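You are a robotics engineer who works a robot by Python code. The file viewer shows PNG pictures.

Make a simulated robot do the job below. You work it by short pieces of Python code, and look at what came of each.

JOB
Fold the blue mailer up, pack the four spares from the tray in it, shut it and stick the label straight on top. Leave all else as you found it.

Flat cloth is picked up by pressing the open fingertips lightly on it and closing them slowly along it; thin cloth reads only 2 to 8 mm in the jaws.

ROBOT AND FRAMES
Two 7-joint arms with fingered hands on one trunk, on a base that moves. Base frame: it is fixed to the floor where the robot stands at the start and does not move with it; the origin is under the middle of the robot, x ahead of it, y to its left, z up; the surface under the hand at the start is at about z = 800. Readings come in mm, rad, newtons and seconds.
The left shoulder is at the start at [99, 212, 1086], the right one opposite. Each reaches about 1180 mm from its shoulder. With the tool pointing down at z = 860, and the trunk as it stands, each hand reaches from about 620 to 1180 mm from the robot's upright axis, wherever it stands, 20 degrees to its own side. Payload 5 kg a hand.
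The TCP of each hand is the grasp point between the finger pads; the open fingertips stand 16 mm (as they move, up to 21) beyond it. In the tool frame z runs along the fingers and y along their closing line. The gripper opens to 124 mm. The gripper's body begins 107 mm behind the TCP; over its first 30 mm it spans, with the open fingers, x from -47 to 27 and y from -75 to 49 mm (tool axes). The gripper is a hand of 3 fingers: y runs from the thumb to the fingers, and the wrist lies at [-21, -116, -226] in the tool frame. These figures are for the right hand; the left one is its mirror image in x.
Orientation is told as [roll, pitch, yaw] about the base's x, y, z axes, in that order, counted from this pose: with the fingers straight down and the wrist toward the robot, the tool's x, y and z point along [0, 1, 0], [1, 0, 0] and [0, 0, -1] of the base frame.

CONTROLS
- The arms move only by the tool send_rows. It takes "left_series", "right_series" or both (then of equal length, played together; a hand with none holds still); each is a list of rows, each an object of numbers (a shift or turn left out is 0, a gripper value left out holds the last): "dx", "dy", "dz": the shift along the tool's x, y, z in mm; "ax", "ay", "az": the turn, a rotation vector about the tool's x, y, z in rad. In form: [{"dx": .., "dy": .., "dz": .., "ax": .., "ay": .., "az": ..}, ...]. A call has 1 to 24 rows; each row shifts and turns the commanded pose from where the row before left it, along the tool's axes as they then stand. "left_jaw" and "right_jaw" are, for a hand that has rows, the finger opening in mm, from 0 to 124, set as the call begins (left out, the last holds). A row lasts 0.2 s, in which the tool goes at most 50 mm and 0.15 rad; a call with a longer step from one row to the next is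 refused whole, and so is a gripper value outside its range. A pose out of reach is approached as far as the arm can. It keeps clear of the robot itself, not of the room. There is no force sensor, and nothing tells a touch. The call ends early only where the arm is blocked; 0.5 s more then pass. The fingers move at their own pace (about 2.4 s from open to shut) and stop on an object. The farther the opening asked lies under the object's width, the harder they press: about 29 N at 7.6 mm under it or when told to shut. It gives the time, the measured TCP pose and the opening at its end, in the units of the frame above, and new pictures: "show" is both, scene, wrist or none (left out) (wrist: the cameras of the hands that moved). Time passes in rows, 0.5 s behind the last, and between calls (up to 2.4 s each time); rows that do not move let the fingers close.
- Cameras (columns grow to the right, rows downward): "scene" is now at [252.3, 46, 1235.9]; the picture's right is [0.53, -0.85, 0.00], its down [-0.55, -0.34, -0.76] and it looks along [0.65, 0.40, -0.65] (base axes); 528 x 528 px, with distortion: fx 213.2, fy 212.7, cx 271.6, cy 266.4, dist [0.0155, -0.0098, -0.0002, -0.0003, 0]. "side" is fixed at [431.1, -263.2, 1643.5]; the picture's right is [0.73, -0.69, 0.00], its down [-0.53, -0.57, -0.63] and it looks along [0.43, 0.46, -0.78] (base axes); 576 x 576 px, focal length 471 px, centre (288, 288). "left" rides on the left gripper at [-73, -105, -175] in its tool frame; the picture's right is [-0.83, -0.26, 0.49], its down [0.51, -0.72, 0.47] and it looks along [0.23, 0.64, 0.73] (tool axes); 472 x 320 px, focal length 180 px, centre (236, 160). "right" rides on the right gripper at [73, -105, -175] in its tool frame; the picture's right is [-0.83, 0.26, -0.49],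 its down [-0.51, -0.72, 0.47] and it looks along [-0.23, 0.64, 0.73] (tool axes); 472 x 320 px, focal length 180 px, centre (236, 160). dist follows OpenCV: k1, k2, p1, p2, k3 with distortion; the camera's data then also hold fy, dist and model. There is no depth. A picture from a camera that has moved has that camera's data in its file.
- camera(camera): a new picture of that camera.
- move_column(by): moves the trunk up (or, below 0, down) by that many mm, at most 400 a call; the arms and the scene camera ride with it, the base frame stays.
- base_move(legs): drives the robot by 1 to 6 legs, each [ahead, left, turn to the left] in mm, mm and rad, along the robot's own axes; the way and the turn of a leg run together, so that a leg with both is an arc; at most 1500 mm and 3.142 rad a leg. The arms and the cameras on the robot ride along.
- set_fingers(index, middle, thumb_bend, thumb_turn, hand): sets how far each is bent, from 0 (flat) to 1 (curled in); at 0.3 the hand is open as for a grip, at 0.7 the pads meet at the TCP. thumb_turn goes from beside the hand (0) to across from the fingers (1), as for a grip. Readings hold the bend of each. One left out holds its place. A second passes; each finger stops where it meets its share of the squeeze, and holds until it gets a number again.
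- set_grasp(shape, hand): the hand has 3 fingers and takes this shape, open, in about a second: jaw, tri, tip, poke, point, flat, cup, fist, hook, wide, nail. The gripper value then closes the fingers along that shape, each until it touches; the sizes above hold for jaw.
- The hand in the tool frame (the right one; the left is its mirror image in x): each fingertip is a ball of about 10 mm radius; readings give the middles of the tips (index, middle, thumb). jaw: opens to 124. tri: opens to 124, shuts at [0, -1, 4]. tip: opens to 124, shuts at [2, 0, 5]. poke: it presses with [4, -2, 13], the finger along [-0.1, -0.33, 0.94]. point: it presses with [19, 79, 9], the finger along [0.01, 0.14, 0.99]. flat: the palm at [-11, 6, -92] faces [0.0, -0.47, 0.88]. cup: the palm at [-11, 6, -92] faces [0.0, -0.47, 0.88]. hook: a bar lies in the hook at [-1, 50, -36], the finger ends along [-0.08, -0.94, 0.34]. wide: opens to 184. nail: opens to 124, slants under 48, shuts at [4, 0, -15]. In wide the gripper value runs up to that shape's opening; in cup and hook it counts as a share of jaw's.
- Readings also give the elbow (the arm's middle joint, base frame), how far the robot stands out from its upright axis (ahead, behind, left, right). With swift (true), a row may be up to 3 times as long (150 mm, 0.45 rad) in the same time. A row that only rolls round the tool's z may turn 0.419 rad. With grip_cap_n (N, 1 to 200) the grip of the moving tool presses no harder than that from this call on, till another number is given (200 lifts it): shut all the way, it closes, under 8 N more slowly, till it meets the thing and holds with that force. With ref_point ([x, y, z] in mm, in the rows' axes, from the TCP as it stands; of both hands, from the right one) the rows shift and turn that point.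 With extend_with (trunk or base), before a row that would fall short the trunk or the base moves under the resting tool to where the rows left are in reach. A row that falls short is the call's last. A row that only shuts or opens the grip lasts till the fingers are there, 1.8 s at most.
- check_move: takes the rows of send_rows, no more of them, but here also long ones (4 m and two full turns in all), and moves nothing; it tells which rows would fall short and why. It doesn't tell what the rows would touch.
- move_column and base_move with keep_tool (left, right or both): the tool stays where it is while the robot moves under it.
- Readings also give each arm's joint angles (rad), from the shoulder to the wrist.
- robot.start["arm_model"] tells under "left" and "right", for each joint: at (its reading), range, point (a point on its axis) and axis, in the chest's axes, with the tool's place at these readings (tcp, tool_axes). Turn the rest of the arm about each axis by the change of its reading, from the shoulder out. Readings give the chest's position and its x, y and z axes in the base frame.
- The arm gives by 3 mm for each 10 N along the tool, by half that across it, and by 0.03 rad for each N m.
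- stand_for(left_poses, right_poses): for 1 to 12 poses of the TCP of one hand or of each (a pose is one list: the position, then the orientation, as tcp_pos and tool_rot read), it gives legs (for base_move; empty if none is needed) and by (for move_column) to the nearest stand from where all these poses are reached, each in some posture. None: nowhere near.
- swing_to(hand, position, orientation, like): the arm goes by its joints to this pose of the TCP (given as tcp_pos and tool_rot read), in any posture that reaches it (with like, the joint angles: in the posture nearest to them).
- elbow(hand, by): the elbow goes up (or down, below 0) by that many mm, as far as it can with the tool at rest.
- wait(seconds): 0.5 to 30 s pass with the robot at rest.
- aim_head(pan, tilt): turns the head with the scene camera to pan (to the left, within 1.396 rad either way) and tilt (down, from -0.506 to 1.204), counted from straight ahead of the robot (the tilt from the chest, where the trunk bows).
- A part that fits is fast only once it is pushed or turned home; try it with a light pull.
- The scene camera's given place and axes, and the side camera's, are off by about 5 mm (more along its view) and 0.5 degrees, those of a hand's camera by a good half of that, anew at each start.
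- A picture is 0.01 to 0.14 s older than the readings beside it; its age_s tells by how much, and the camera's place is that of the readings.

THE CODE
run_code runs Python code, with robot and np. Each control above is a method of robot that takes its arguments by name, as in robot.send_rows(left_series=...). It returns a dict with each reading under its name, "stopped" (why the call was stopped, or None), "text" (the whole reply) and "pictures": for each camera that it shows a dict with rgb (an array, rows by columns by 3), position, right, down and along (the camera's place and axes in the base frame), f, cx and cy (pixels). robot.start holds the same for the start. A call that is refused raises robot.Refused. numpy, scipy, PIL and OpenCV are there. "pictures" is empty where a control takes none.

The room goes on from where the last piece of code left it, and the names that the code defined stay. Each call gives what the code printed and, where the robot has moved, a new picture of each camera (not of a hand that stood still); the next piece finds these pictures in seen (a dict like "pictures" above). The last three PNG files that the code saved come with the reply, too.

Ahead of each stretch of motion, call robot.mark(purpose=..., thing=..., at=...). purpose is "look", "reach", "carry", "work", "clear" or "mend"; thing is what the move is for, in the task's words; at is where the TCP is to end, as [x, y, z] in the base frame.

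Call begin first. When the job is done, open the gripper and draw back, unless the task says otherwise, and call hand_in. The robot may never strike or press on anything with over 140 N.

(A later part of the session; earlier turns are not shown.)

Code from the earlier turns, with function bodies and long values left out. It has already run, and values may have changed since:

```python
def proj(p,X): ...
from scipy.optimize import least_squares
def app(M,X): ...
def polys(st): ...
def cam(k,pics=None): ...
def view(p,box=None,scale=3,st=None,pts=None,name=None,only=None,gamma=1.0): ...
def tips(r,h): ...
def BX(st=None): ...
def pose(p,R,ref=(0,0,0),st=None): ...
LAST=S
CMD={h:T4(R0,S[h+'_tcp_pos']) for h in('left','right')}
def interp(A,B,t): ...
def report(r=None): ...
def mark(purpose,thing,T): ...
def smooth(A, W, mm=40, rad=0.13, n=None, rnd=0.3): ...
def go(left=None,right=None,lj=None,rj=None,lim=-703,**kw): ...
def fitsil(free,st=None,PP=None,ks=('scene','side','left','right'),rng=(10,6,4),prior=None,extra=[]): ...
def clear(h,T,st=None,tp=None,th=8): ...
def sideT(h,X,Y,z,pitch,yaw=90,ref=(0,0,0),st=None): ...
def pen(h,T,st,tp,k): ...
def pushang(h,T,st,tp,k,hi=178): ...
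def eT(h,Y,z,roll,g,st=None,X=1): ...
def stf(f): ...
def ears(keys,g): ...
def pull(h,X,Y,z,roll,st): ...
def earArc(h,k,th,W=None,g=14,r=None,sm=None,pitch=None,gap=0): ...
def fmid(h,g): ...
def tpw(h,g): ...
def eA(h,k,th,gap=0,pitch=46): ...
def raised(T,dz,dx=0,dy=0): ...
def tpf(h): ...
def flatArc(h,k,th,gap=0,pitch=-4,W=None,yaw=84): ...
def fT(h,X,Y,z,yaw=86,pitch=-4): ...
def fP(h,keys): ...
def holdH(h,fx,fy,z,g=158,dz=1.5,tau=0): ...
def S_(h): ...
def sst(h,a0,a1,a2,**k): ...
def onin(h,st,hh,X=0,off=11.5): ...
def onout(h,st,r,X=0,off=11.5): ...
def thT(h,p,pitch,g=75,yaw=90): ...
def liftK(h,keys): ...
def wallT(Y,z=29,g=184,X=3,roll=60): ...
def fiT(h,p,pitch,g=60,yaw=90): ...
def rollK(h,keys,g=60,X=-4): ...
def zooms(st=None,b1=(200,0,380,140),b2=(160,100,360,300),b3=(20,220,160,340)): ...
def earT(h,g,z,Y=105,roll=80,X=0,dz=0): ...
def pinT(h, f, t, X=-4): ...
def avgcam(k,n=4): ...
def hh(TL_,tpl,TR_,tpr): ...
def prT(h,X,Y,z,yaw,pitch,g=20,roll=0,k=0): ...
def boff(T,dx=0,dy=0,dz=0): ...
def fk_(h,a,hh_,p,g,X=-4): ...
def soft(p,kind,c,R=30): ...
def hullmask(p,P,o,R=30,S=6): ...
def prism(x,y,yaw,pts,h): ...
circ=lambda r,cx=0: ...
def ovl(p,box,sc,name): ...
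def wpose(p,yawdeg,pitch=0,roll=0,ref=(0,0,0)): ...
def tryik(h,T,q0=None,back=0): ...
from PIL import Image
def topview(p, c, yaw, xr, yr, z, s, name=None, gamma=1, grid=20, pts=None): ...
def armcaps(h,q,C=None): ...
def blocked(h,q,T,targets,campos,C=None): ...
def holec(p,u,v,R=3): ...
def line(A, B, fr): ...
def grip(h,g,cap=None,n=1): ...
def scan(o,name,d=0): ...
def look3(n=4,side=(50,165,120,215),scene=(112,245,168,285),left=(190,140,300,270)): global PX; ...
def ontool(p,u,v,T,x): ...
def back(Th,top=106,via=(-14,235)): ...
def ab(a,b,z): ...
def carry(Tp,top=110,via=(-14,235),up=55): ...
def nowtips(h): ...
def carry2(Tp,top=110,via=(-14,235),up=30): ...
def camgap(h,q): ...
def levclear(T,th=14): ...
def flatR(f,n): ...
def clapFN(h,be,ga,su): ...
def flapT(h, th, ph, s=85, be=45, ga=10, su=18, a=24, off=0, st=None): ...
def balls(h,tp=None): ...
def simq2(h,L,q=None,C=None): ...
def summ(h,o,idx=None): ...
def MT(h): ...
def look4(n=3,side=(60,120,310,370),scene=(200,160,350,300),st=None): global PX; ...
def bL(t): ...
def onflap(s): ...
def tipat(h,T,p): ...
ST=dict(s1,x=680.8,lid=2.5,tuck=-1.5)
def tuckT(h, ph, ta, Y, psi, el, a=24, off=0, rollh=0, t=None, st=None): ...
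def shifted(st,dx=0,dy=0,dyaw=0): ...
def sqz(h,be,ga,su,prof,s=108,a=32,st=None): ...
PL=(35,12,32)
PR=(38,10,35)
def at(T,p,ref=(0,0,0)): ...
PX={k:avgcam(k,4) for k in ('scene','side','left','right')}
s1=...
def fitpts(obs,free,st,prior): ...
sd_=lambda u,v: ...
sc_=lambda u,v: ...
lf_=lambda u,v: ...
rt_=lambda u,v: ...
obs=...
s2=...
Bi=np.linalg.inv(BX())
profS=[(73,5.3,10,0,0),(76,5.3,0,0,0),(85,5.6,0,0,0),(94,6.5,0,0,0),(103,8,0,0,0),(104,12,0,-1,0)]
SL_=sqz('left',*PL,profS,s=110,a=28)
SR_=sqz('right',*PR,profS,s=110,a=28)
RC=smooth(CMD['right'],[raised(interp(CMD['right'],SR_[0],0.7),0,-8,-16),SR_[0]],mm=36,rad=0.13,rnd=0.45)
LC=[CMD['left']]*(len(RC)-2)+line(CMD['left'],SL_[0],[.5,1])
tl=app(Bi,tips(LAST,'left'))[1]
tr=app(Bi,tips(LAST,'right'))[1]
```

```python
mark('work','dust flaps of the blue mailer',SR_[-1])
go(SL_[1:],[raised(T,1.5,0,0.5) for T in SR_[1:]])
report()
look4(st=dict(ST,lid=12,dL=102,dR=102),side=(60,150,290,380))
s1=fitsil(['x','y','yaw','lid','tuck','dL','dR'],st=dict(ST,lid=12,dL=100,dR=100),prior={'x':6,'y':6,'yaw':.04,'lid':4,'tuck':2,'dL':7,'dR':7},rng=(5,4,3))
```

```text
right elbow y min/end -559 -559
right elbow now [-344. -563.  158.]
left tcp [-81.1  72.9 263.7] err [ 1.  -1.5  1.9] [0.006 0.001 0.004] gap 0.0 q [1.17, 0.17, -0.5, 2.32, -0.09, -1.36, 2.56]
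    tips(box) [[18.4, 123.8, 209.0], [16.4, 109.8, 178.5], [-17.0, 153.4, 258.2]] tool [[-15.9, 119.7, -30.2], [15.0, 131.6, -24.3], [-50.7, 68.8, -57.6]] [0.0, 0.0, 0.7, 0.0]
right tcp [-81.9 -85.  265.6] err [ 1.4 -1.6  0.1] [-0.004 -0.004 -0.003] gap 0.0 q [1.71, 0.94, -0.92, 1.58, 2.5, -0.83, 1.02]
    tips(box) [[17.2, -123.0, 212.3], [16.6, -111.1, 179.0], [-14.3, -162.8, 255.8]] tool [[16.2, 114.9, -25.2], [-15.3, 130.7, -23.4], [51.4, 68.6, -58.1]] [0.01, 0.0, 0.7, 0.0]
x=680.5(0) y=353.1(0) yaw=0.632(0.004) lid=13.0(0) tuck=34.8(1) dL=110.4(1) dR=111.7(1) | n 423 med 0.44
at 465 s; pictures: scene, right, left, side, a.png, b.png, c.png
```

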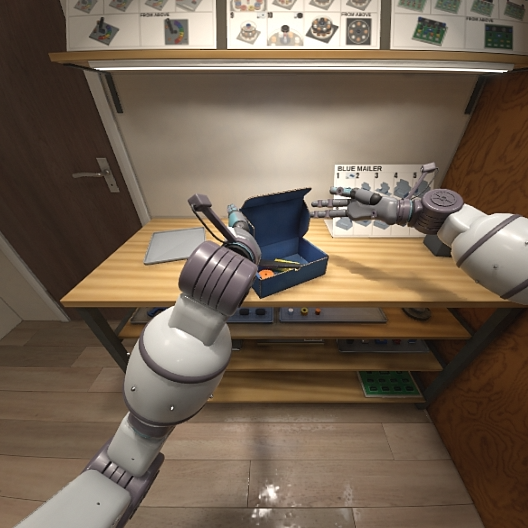

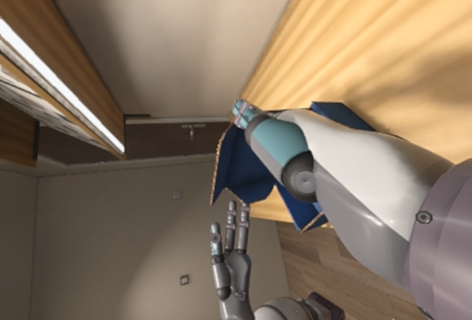

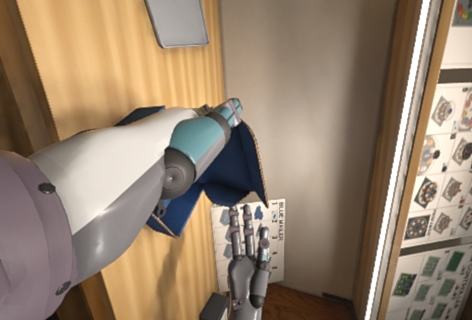

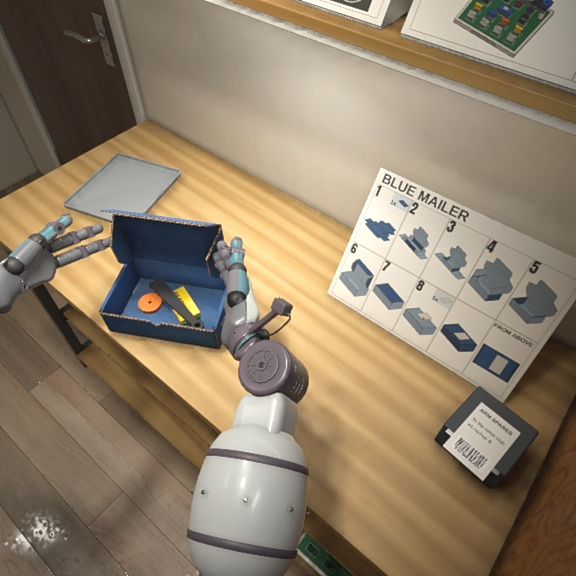

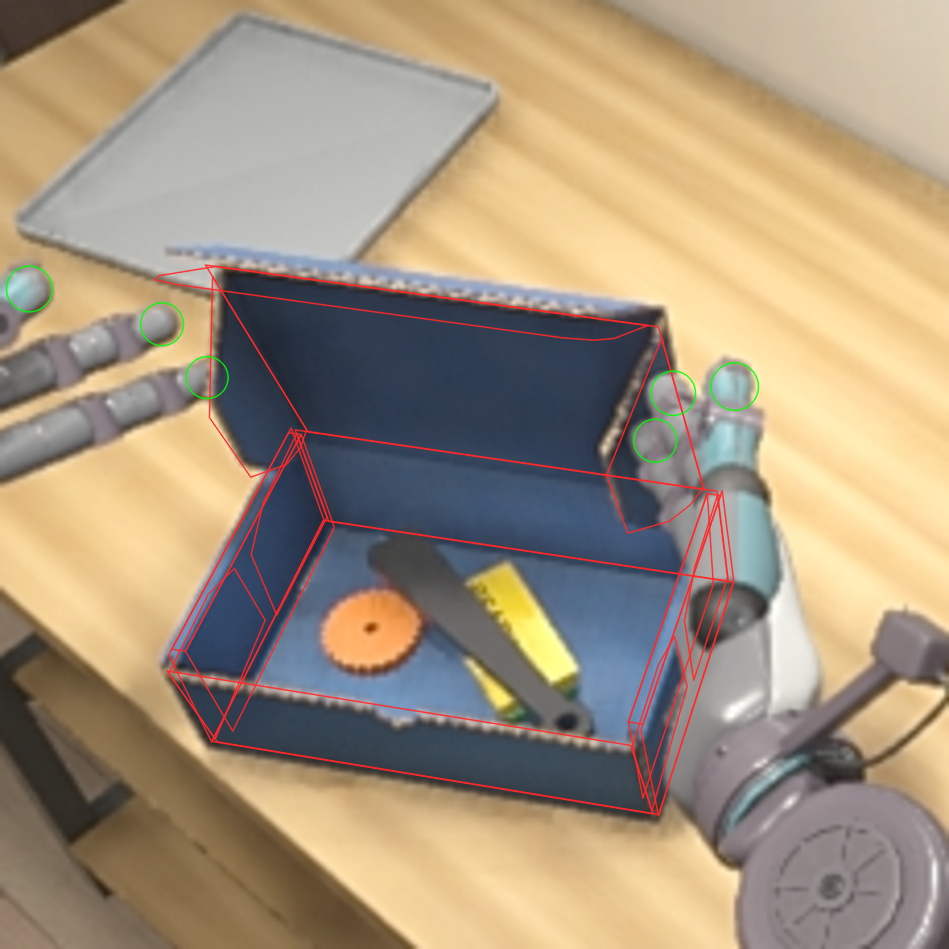

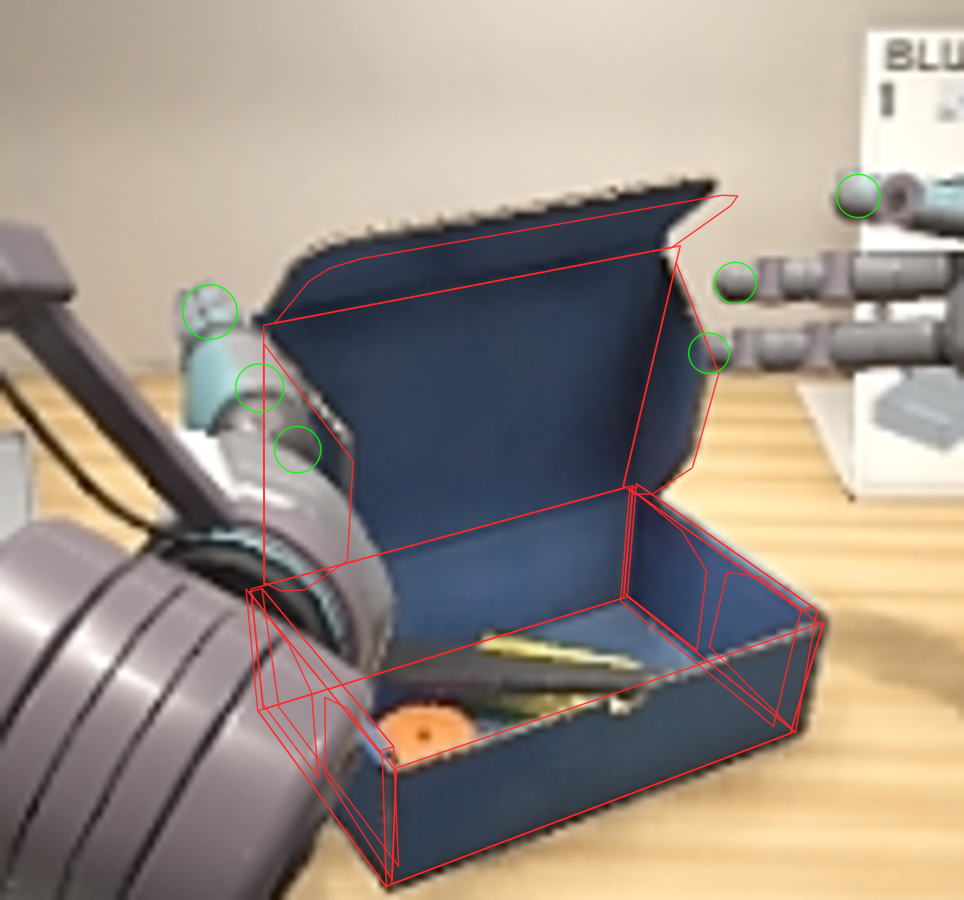

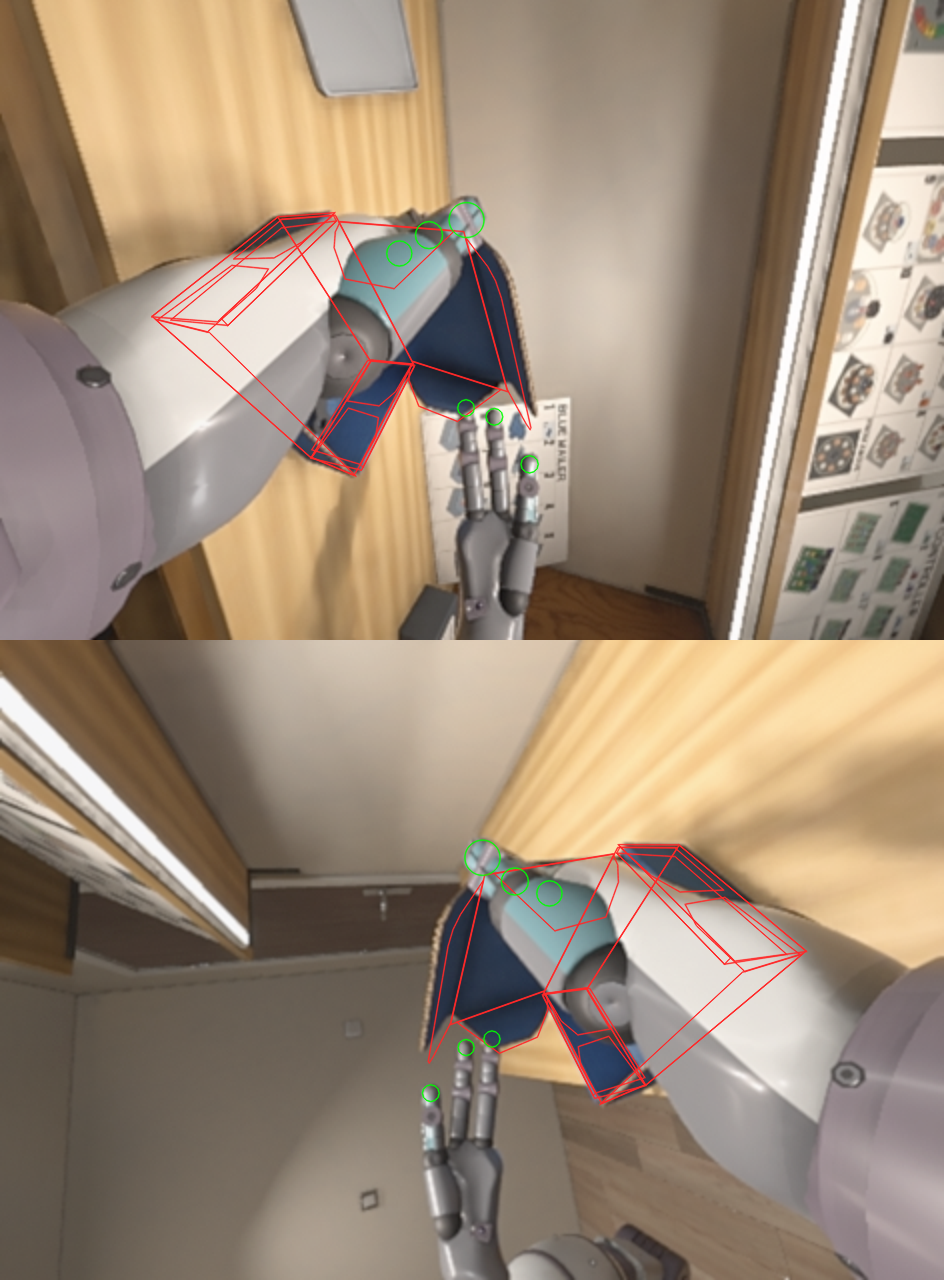

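```python
PXo=PX
PX={k:avgcam(k,3) for k in ('scene','side','left','right')}
st=dict(ST,lid=8.4,dL=104,dR=104)
a=view(cam('side',PXo),(85,200,245,290),6,st=st,only=['lid','tuck','dL','dR'],gamma=0.7); b=view(cam('side',PX),(85,200,245,290),6,st=st,only=['lid','tuck','dL','dR'],gamma=0.7)
Image.fromarray(np.vstack([a,b])).save('a.png')
view(cam('side',PX),(195,220,265,290),13,name='b.png',gamma=0.6)
view(cam('side',PX),(60,205,130,275),13,name='c.png',gamma=0.6)
print(np.abs(cam('side',PX)['rgb'][200:290,85:245].astype(int)-cam('side',PXo)['rgb'][200:290,85:245]).max())
```

```text
3
at 465 s; pictures: a.png, b.png, c.png
```

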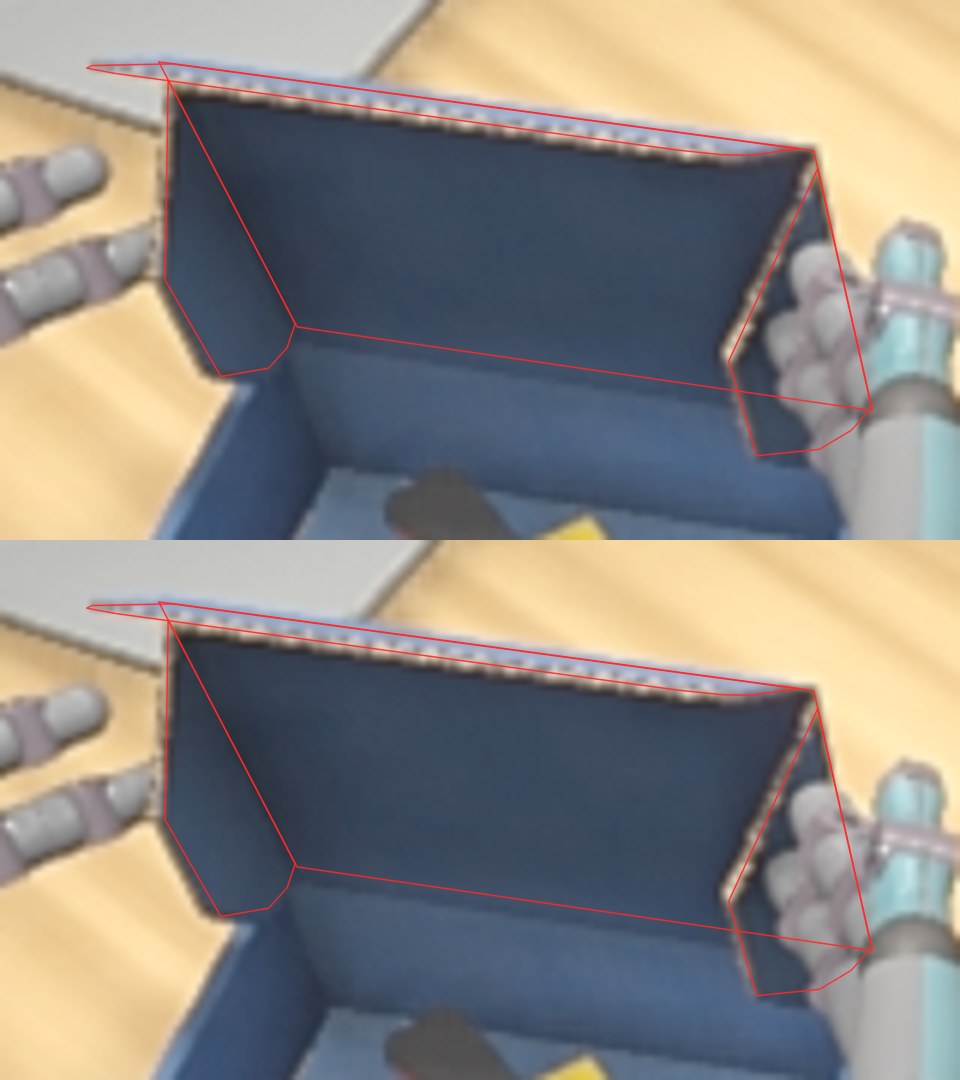

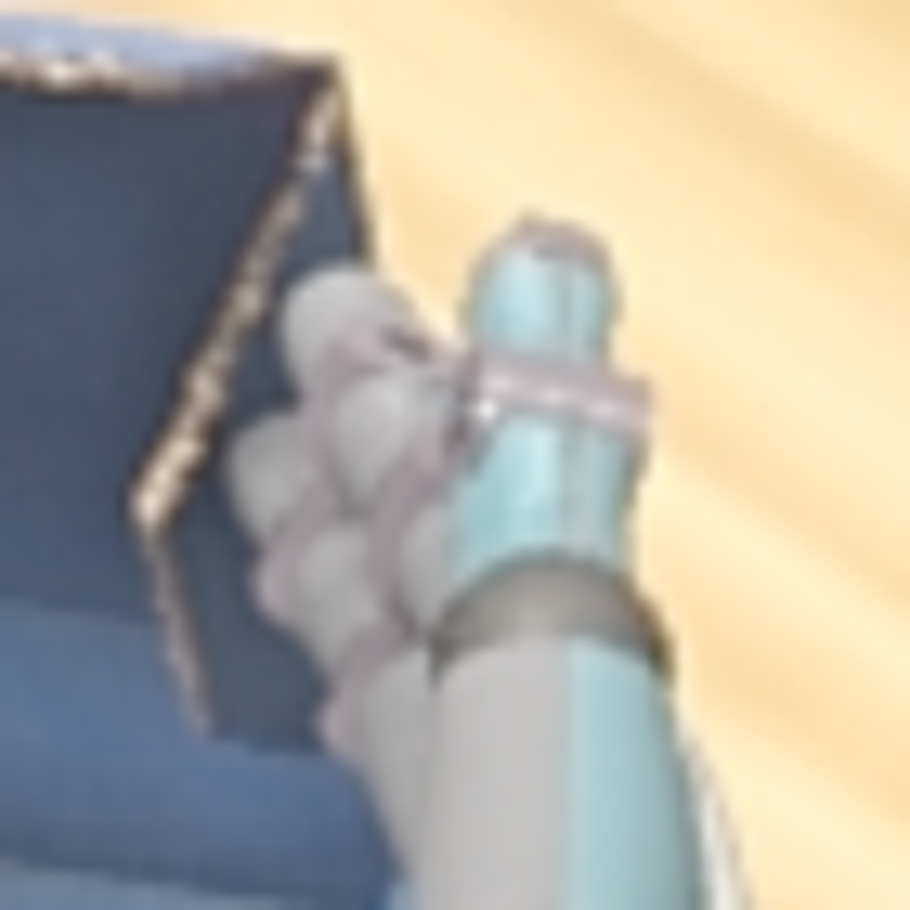

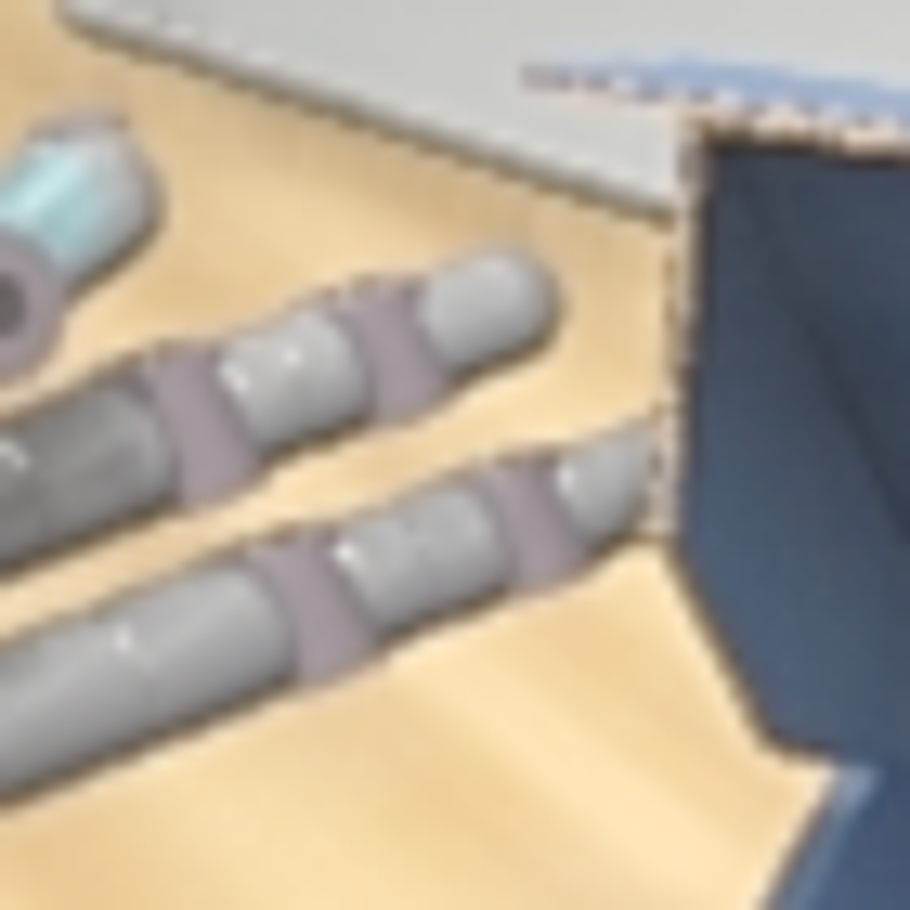

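```python
def cT(h,P,s,w,Ya,ph,st=None):
    f,n,n0=clapFN(h,*P); p=np.radians(ph); y=1 if h=='left' else -1
    return pose((76.6-s*np.sin(p)-w*np.cos(p),y*Ya,77.5+s*np.cos(p)-w*np.sin(p)),flatR(f,n),ref=MT(h),st=st)
PL2=(35,12,22); PR2=(38,10,25)
Q={}
for h,P in(('left',PL2),('right',PR2)):
    y=1 if h=='left' else -1; c=CMD[h]; E=cT(h,P,125,8,131,5.3)
    if h=='right': E=raised(E,1.5,0,0.5)
    Q[h]=[tipat(h,interp(c,E,0.1),(23,y*123,181)),tipat(h,interp(c,E,0.35),(31,y*136,186)),tipat(h,interp(c,E,0.7),(46,y*137,196)),E]
    print(h,summ(h,simq2(h,Q[h])),[clear(h,T,tp='flat',th=10) for T in Q[h]])
    # preview of the draw-down
    D=[cT(h,P,125,9,120,ph) for ph in(5,17,30,45,60,74)]
    print('  ',summ(h,simq2(h,Q[h]+D)),[clear(h,T,st=dict(ST,lid=ph,dL=95,dR=95),tp='flat',th=10) for T,ph in zip(D,(5,17,30,45,60,74))])
mark('mend','dust flaps of the blue mailer',Q['right'][-1])
go(Q['left'],Q['right'])
report()
look4(st=ST,side=(70,190,270,340),scene=(200,170,350,300))
```

```text
left e0.000 m0.17 elbY302 elbZ-109..-83 cam110 [1.23, 0.27, -0.45, 2.29, 0.05, -1.34, 2.42] ['dL:mid-9,idx+6', 'dL:mid+1', 'dL:mid+7', 'dL:mid+5']
   e0.000 m0.11 elbY302 elbZ-147..-82 cam110 [0.99, 0.24, -0.64, 2.4, -0.25, -1.28, 2.51] ['lid:mid+3,idx+9 tuck:idx+9 dL:mid-2', 'lid:mid+2,idx+6 tuck:idx+9 dL:mid-2', 'lid:mid+2,idx+5 tuck:idx+10 dL:mid-2', 'lid:mid+2,idx+8 dL:mid-2', 'lid:mid+2 dL:mid-2', 'lid:mid+1 dL:mid-2']
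right e0.000 m0.37 elbY-558 elbZ150..153 cam110 [1.74, 0.83, -0.86, 1.43, 2.4, -0.94, 0.91] ['dR:mid-9,idx+8', 'dR:mid+3', 'dR:mid+8', 'dR:mid+5']
   e0.000 m0.37 elbY-586 elbZ106..153 cam110 [1.42, 1.01, -0.73, 1.67, 2.47, -0.88, 0.77] ['lid:mid+3 dR:mid-2', 'lid:mid+3,idx+8 dR:mid-2', 'lid:mid+2,idx+7 dR:mid-2', 'lid:mid+2,idx+10 dR:mid-2', 'lid:mid+2 dR:mid-2', 'lid:mid+1 dR:mid-2']
right elbow y min/end -558 -531
right elbow now [-307. -535.  162.]
left tcp [-49.5  86.1 270.8] err [-0.2 -1.8  0.5] [ 0.006  0.001 -0.003] gap 0.0 q [1.24, 0.28, -0.46, 2.29, 0.06, -1.35, 2.43]
    tips(box) [[56.9, 138.9, 233.4], [57.3, 129.4, 201.2], [17.8, 163.2, 282.8]] tool [[-15.9, 119.7, -30.2], [15.0, 131.6, -24.3], [-50.7, 68.8, -57.6]] [0.0, 0.0, 0.7, 0.0]
right tcp [-50.6 -96.7 273.8] err [ 0.2 -0.5 -0.7] [-0.006 -0.004 -0.   ] gap 0.0 q [1.78, 0.86, -0.92, 1.43, 2.46, -0.92, 0.87]
    tips(box) [[54.5, -137.6, 236.6], [57.5, -130.8, 200.7], [19.7, -172.4, 281.8]] tool [[16.2, 114.9, -25.2], [-16.4, 131.7, -24.1], [51.4, 68.6, -58.1]] [0.01, 0.0, 0.7, 0.0]
at 467 s; pictures: scene, right, left, side, a.png, b.png, c.png
```

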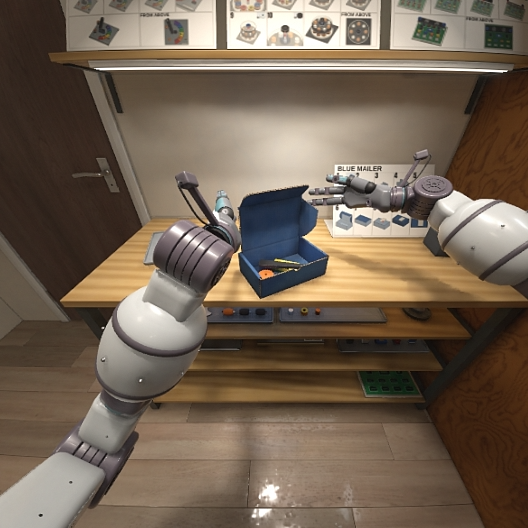

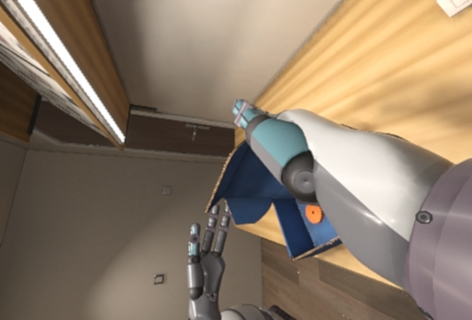

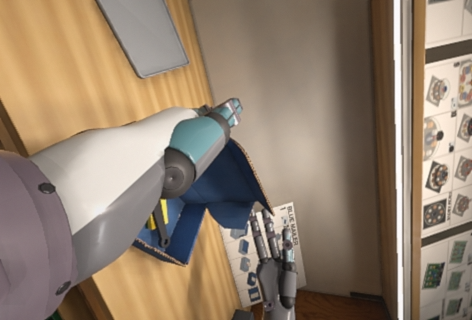

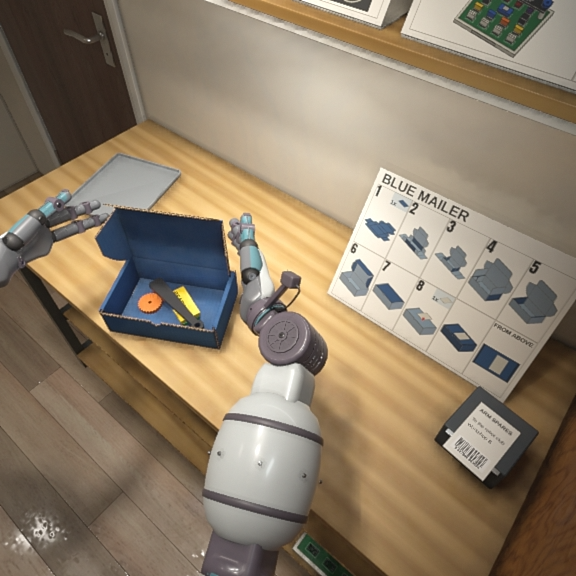

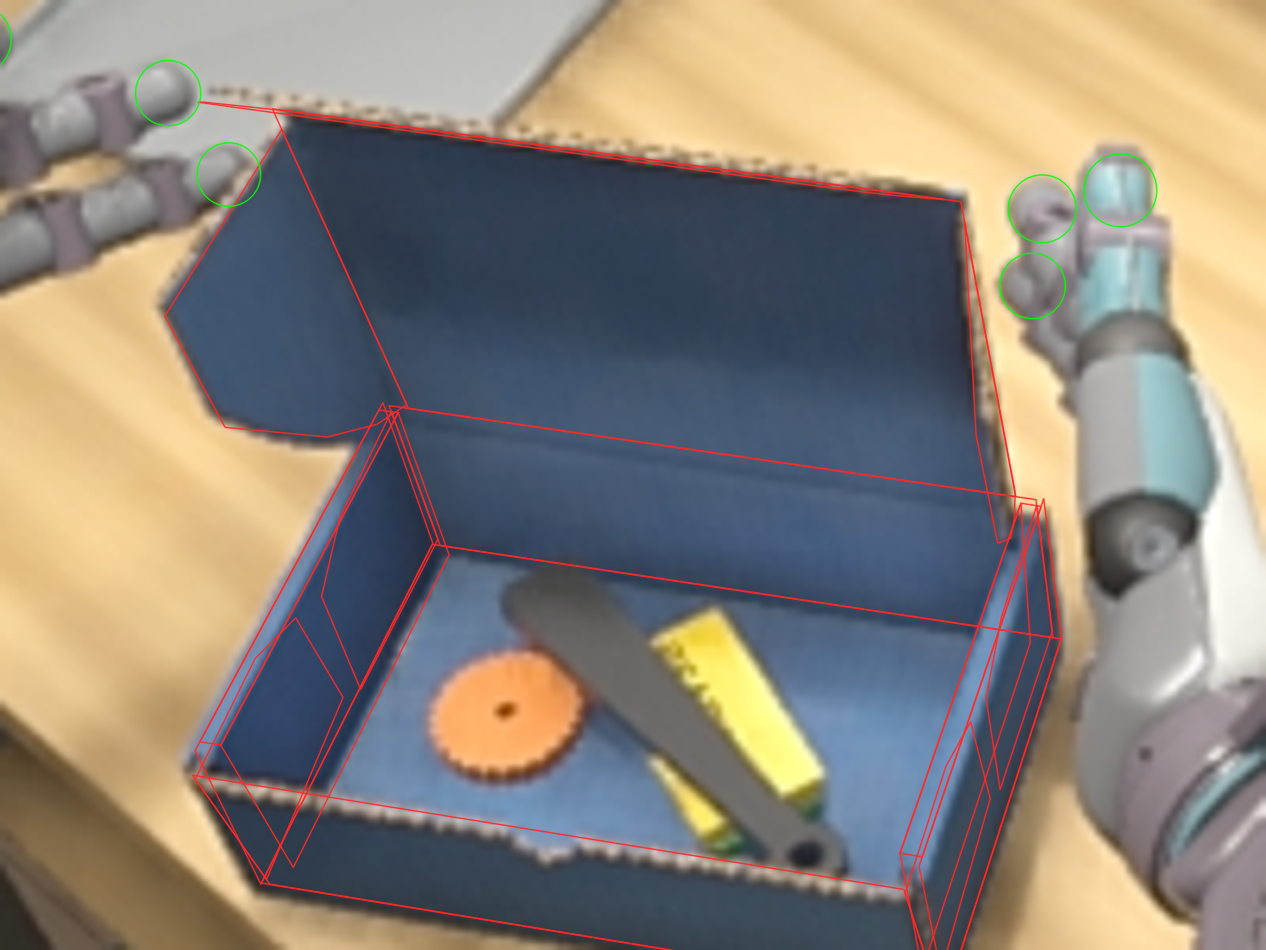

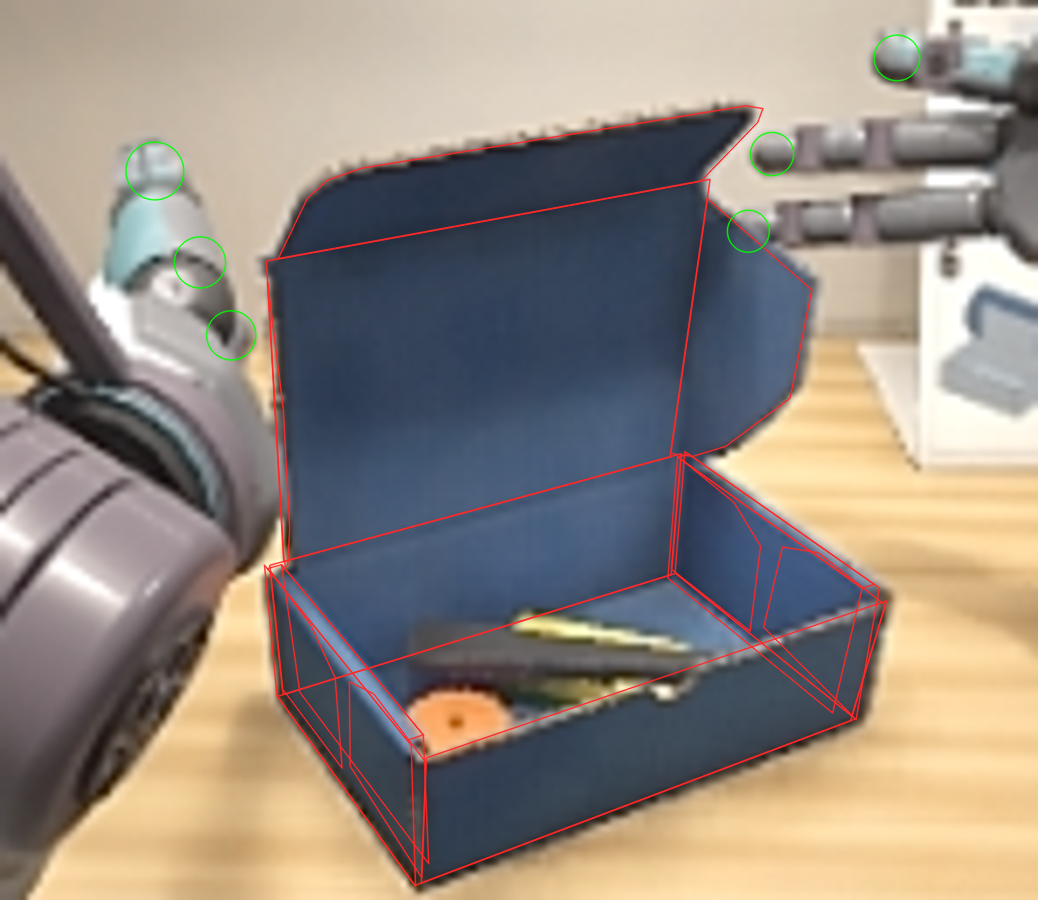

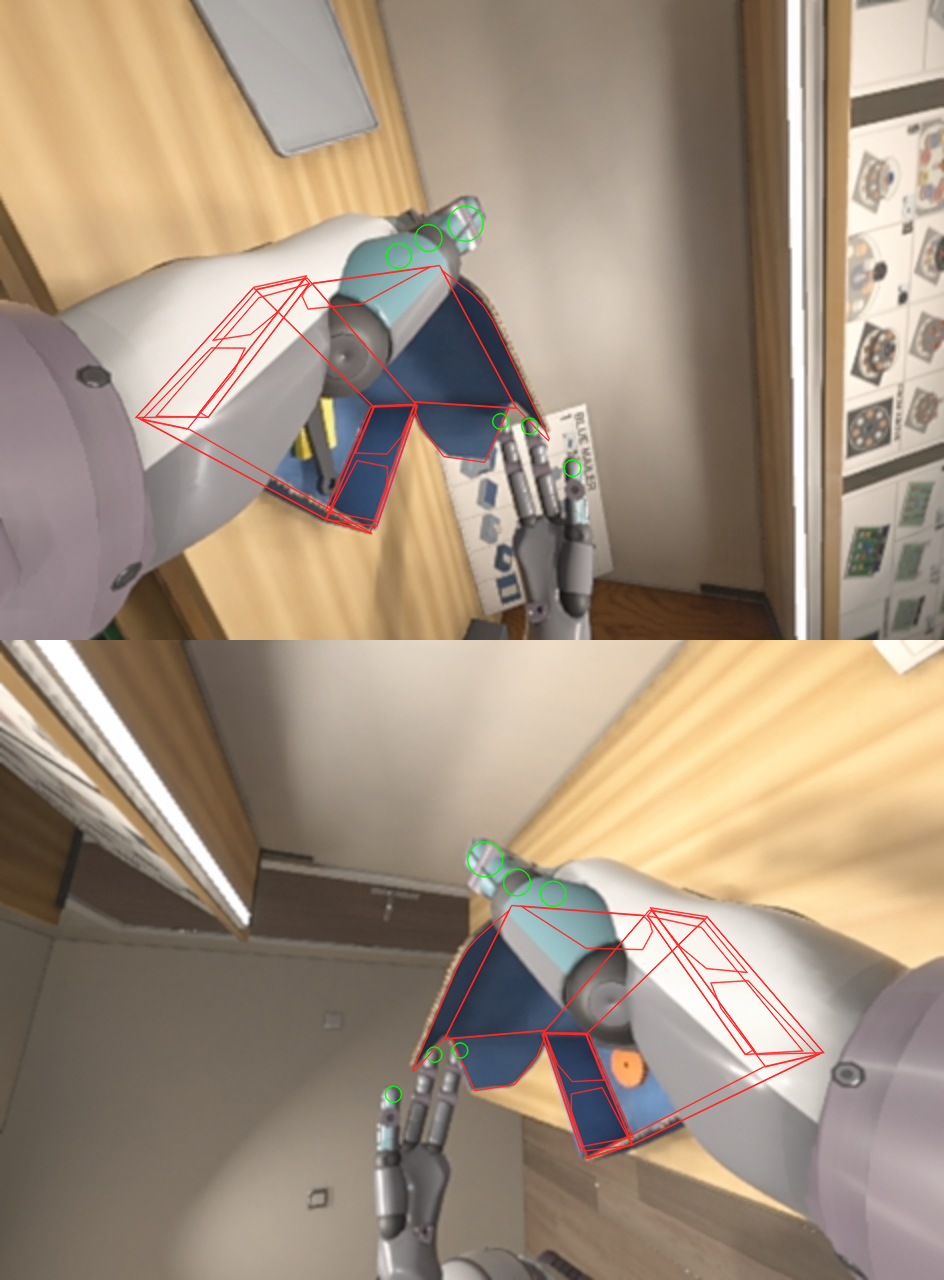

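```python
def pair(s,w,Ya,ph,dx=0,dyaw=0,dy=0):
    st=shifted(ST,dx,dy,dyaw)
    return raised(cT('left',PL2,s,w,Ya,ph,st),0,0,1.2),raised(cT('right',PR2,s,w,Ya,ph,st),1.3,0,0.3)
S=[pair(125,9,125,4.6),pair(125,9,120,4.6),pair(125,9.5,116,4.6),pair(125,10,113.5,4.6),pair(125,10,113.5,4.6),pair(124.5,10,113.5,9),pair(124,10,113.5,14)]
mark('work','dust flaps and lid of the blue mailer',S[-1][1])
go([a for a,b in S],[b for a,b in S])
report()
look4(st=dict(ST,lid=14,dL=96,dR=96),side=(70,190,270,340),scene=(200,170,350,300))
```

```text
right elbow y min/end -547 -547
right elbow now [-328. -554.  155.]
left tcp [-68.3  72.4 265.9] err [1.3 0.9 1.4] [ 0.012 -0.001  0.013] gap 0.0 q [1.24, 0.24, -0.51, 2.3, -0.01, -1.38, 2.45]
    tips(box) [[37.3, 127.1, 229.1], [37.8, 117.6, 197.7], [-2.2, 150.5, 278.5]] tool [[-15.9, 119.7, -30.2], [14.2, 131.0, -24.1], [-50.7, 68.8, -57.6]] [0.0, 0.0, 0.7, 0.0]
right tcp [-71.4 -81.5 269.4] err [-0.4 -2.5  1. ] [-0.013 -0.008 -0.013] gap 0.0 q [1.73, 0.9, -0.91, 1.53, 2.44, -0.86, 0.9]
    tips(box) [[33.3, -124.0, 232.9], [37.2, -118.4, 198.9], [-2.2, -158.0, 278.2]] tool [[16.2, 114.9, -25.2], [-14.2, 131.6, -24.5], [51.4, 68.6, -58.1]] [0.01, 0.0, 0.7, 0.0]
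at 469 s; pictures: scene, right, left, side, a.png, b.png, c.png
```

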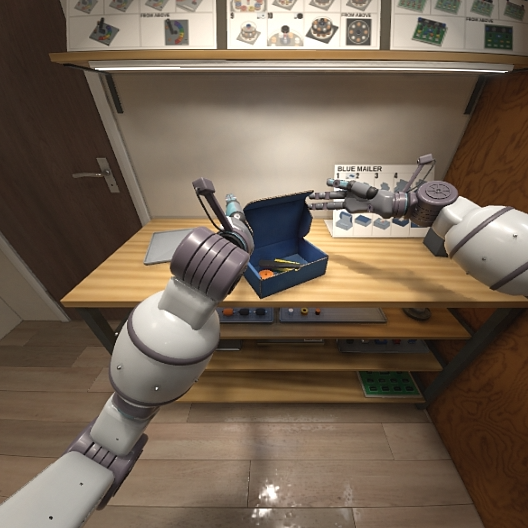

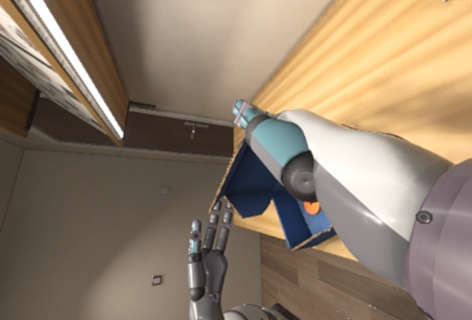

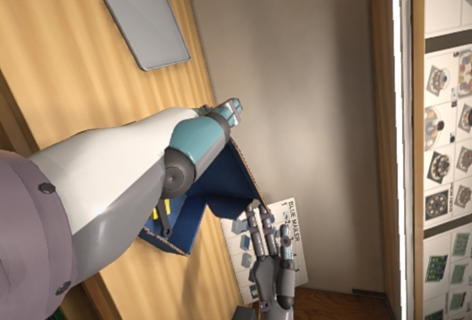

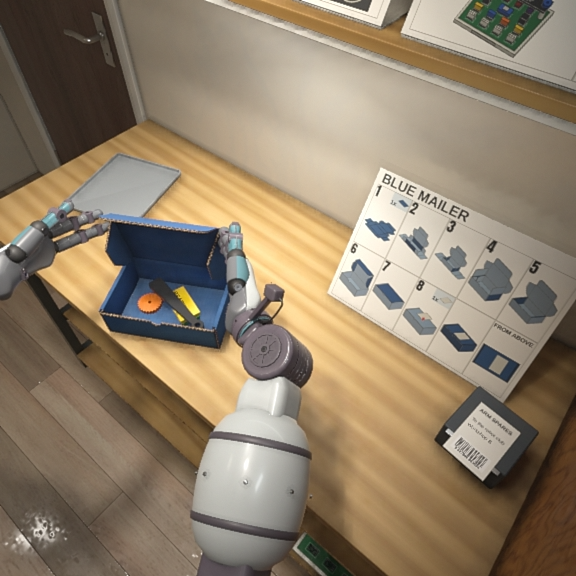

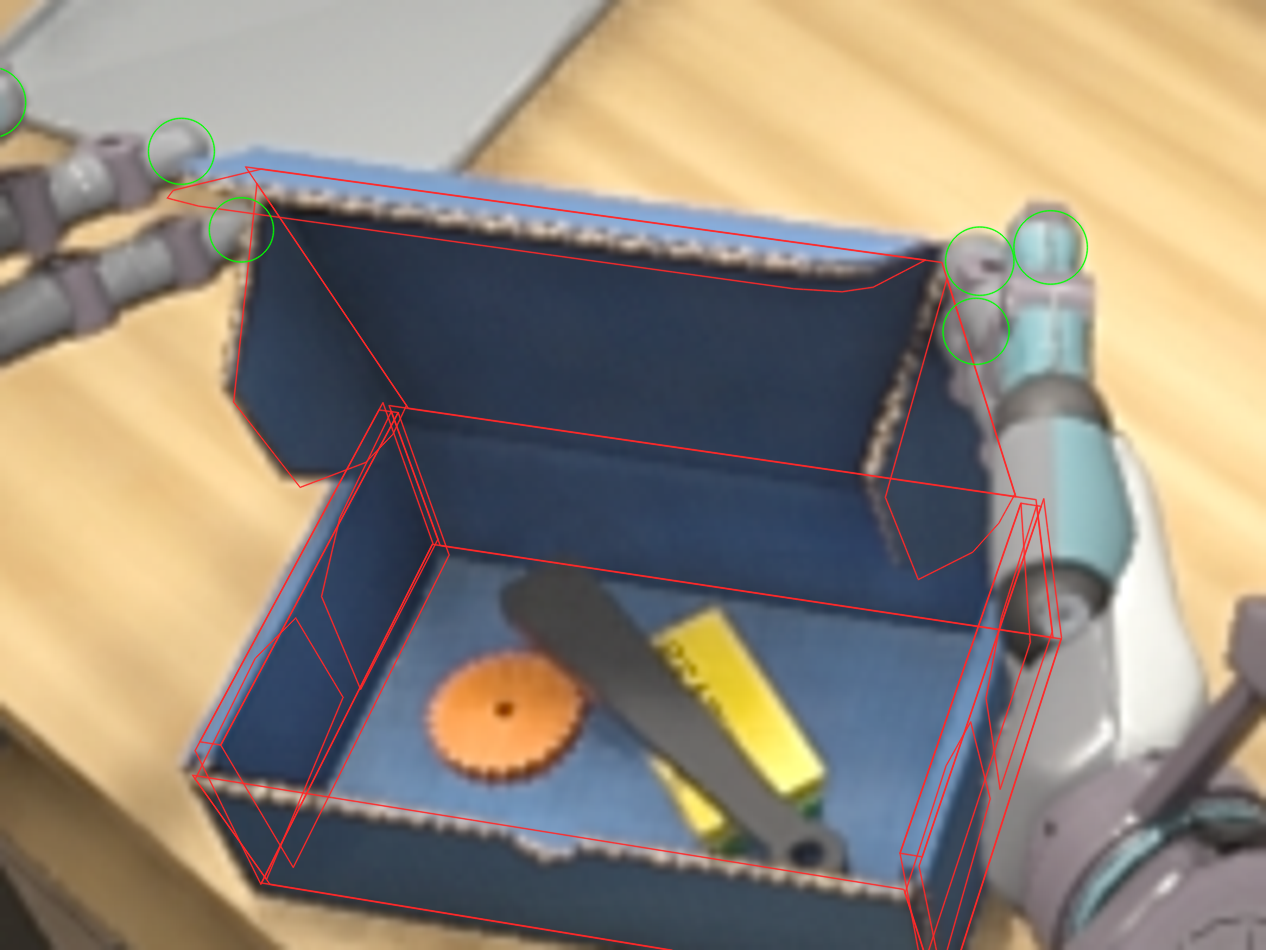

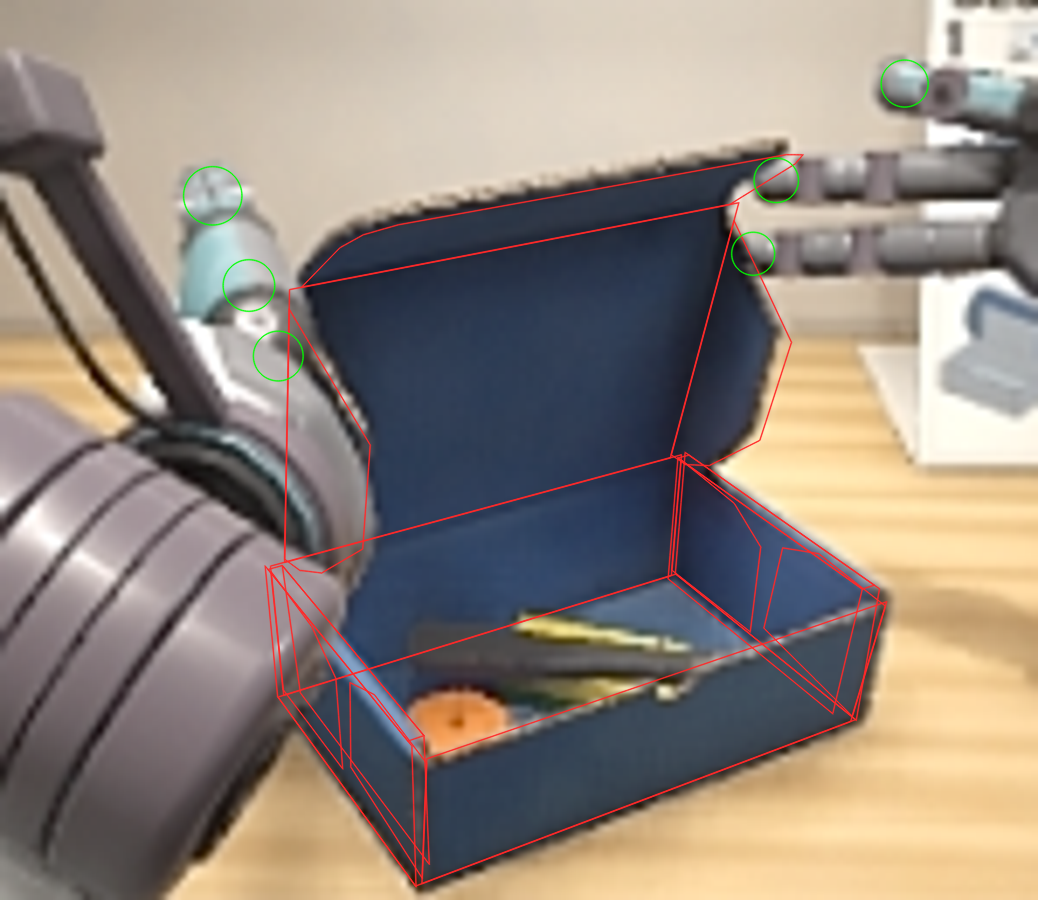

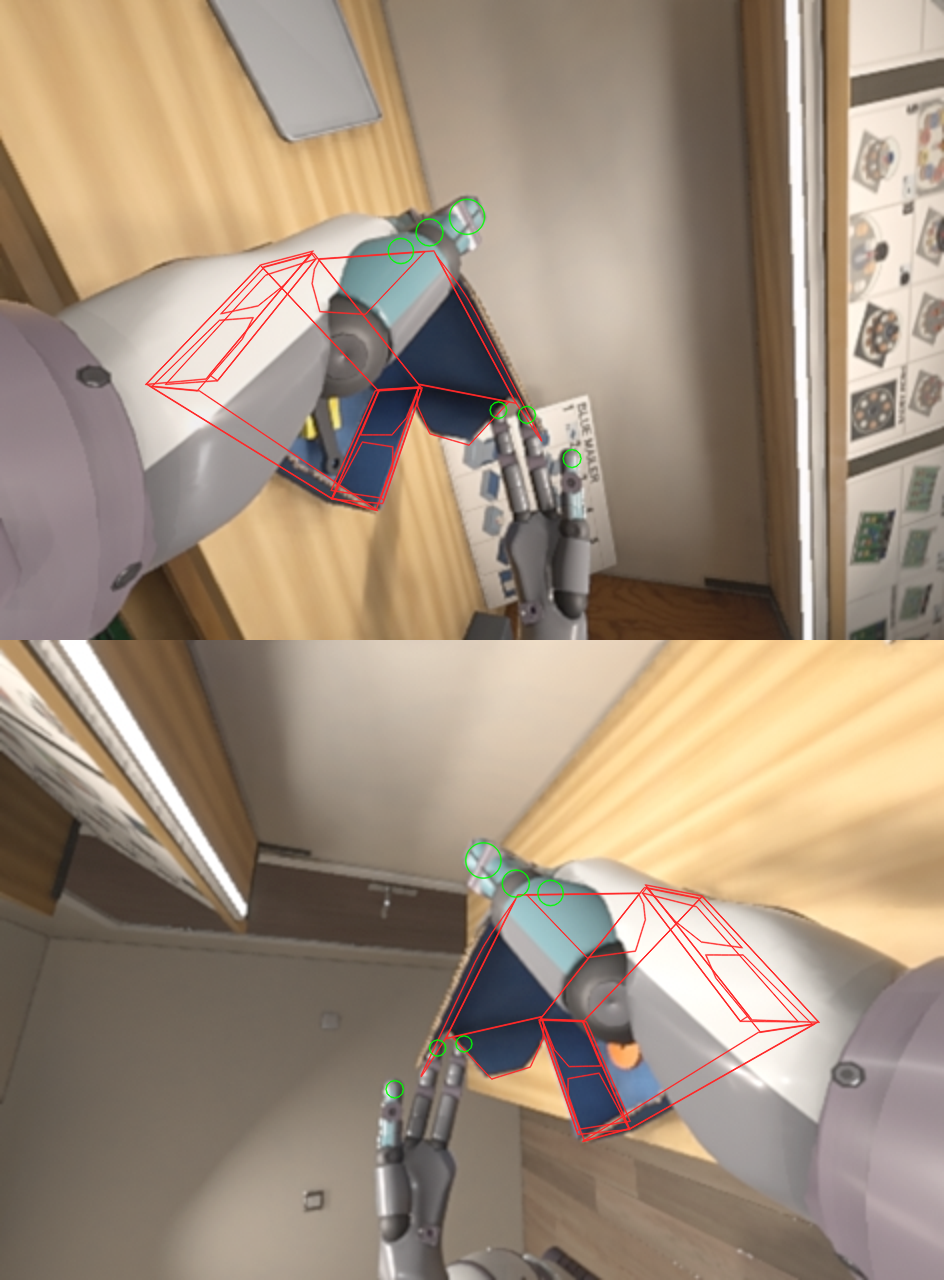

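```python
S=[pair(123.5,13,113.7,17.5),pair(123,13,113.7,23),pair(123,13,113.7,29),pair(123,13,113.7,35)]
mark('work','dust flaps and lid of the blue mailer',S[-1][1])
go([a for a,b in S],[b for a,b in S])
report()
look4(st=dict(ST,lid=34,dL=96,dR=99),side=(70,200,270,350),scene=(200,180,350,310))
```

```text
right elbow y min/end -572 -572
right elbow now [-365. -576.  148.]
left tcp [-111.9   70.9  239.3] err [-0.9 -0.9 -0.6] [0.007 0.002 0.002] gap 0.0 q [1.16, 0.22, -0.57, 2.36, -0.1, -1.39, 2.47]
    tips(box) [[-5.8, 124.2, 201.9], [-7.6, 110.5, 170.5], [-44.9, 148.3, 251.3]] tool [[-15.9, 119.7, -30.2], [15.8, 128.4, -20.7], [-50.7, 68.8, -57.6]] [0.0, 0.01, 0.7, 0.0]
right tcp [-111.8  -79.4  244. ] err [ 0.7 -0.2  0.2] [-0.004 -0.002 -0.004] gap 0.0 q [1.64, 0.98, -0.87, 1.62, 2.48, -0.85, 0.86]
    tips(box) [[-6.9, -120.6, 206.6], [-6.7, -111.3, 172.7], [-41.8, -155.3, 251.7]] tool [[16.2, 114.9, -25.2], [-16.1, 128.1, -21.9], [51.4, 68.6, -58.1]] [0.01, 0.02, 0.7, 0.0]
at 472 s; pictures: scene, right, left, side, a.png, b.png, c.png
```

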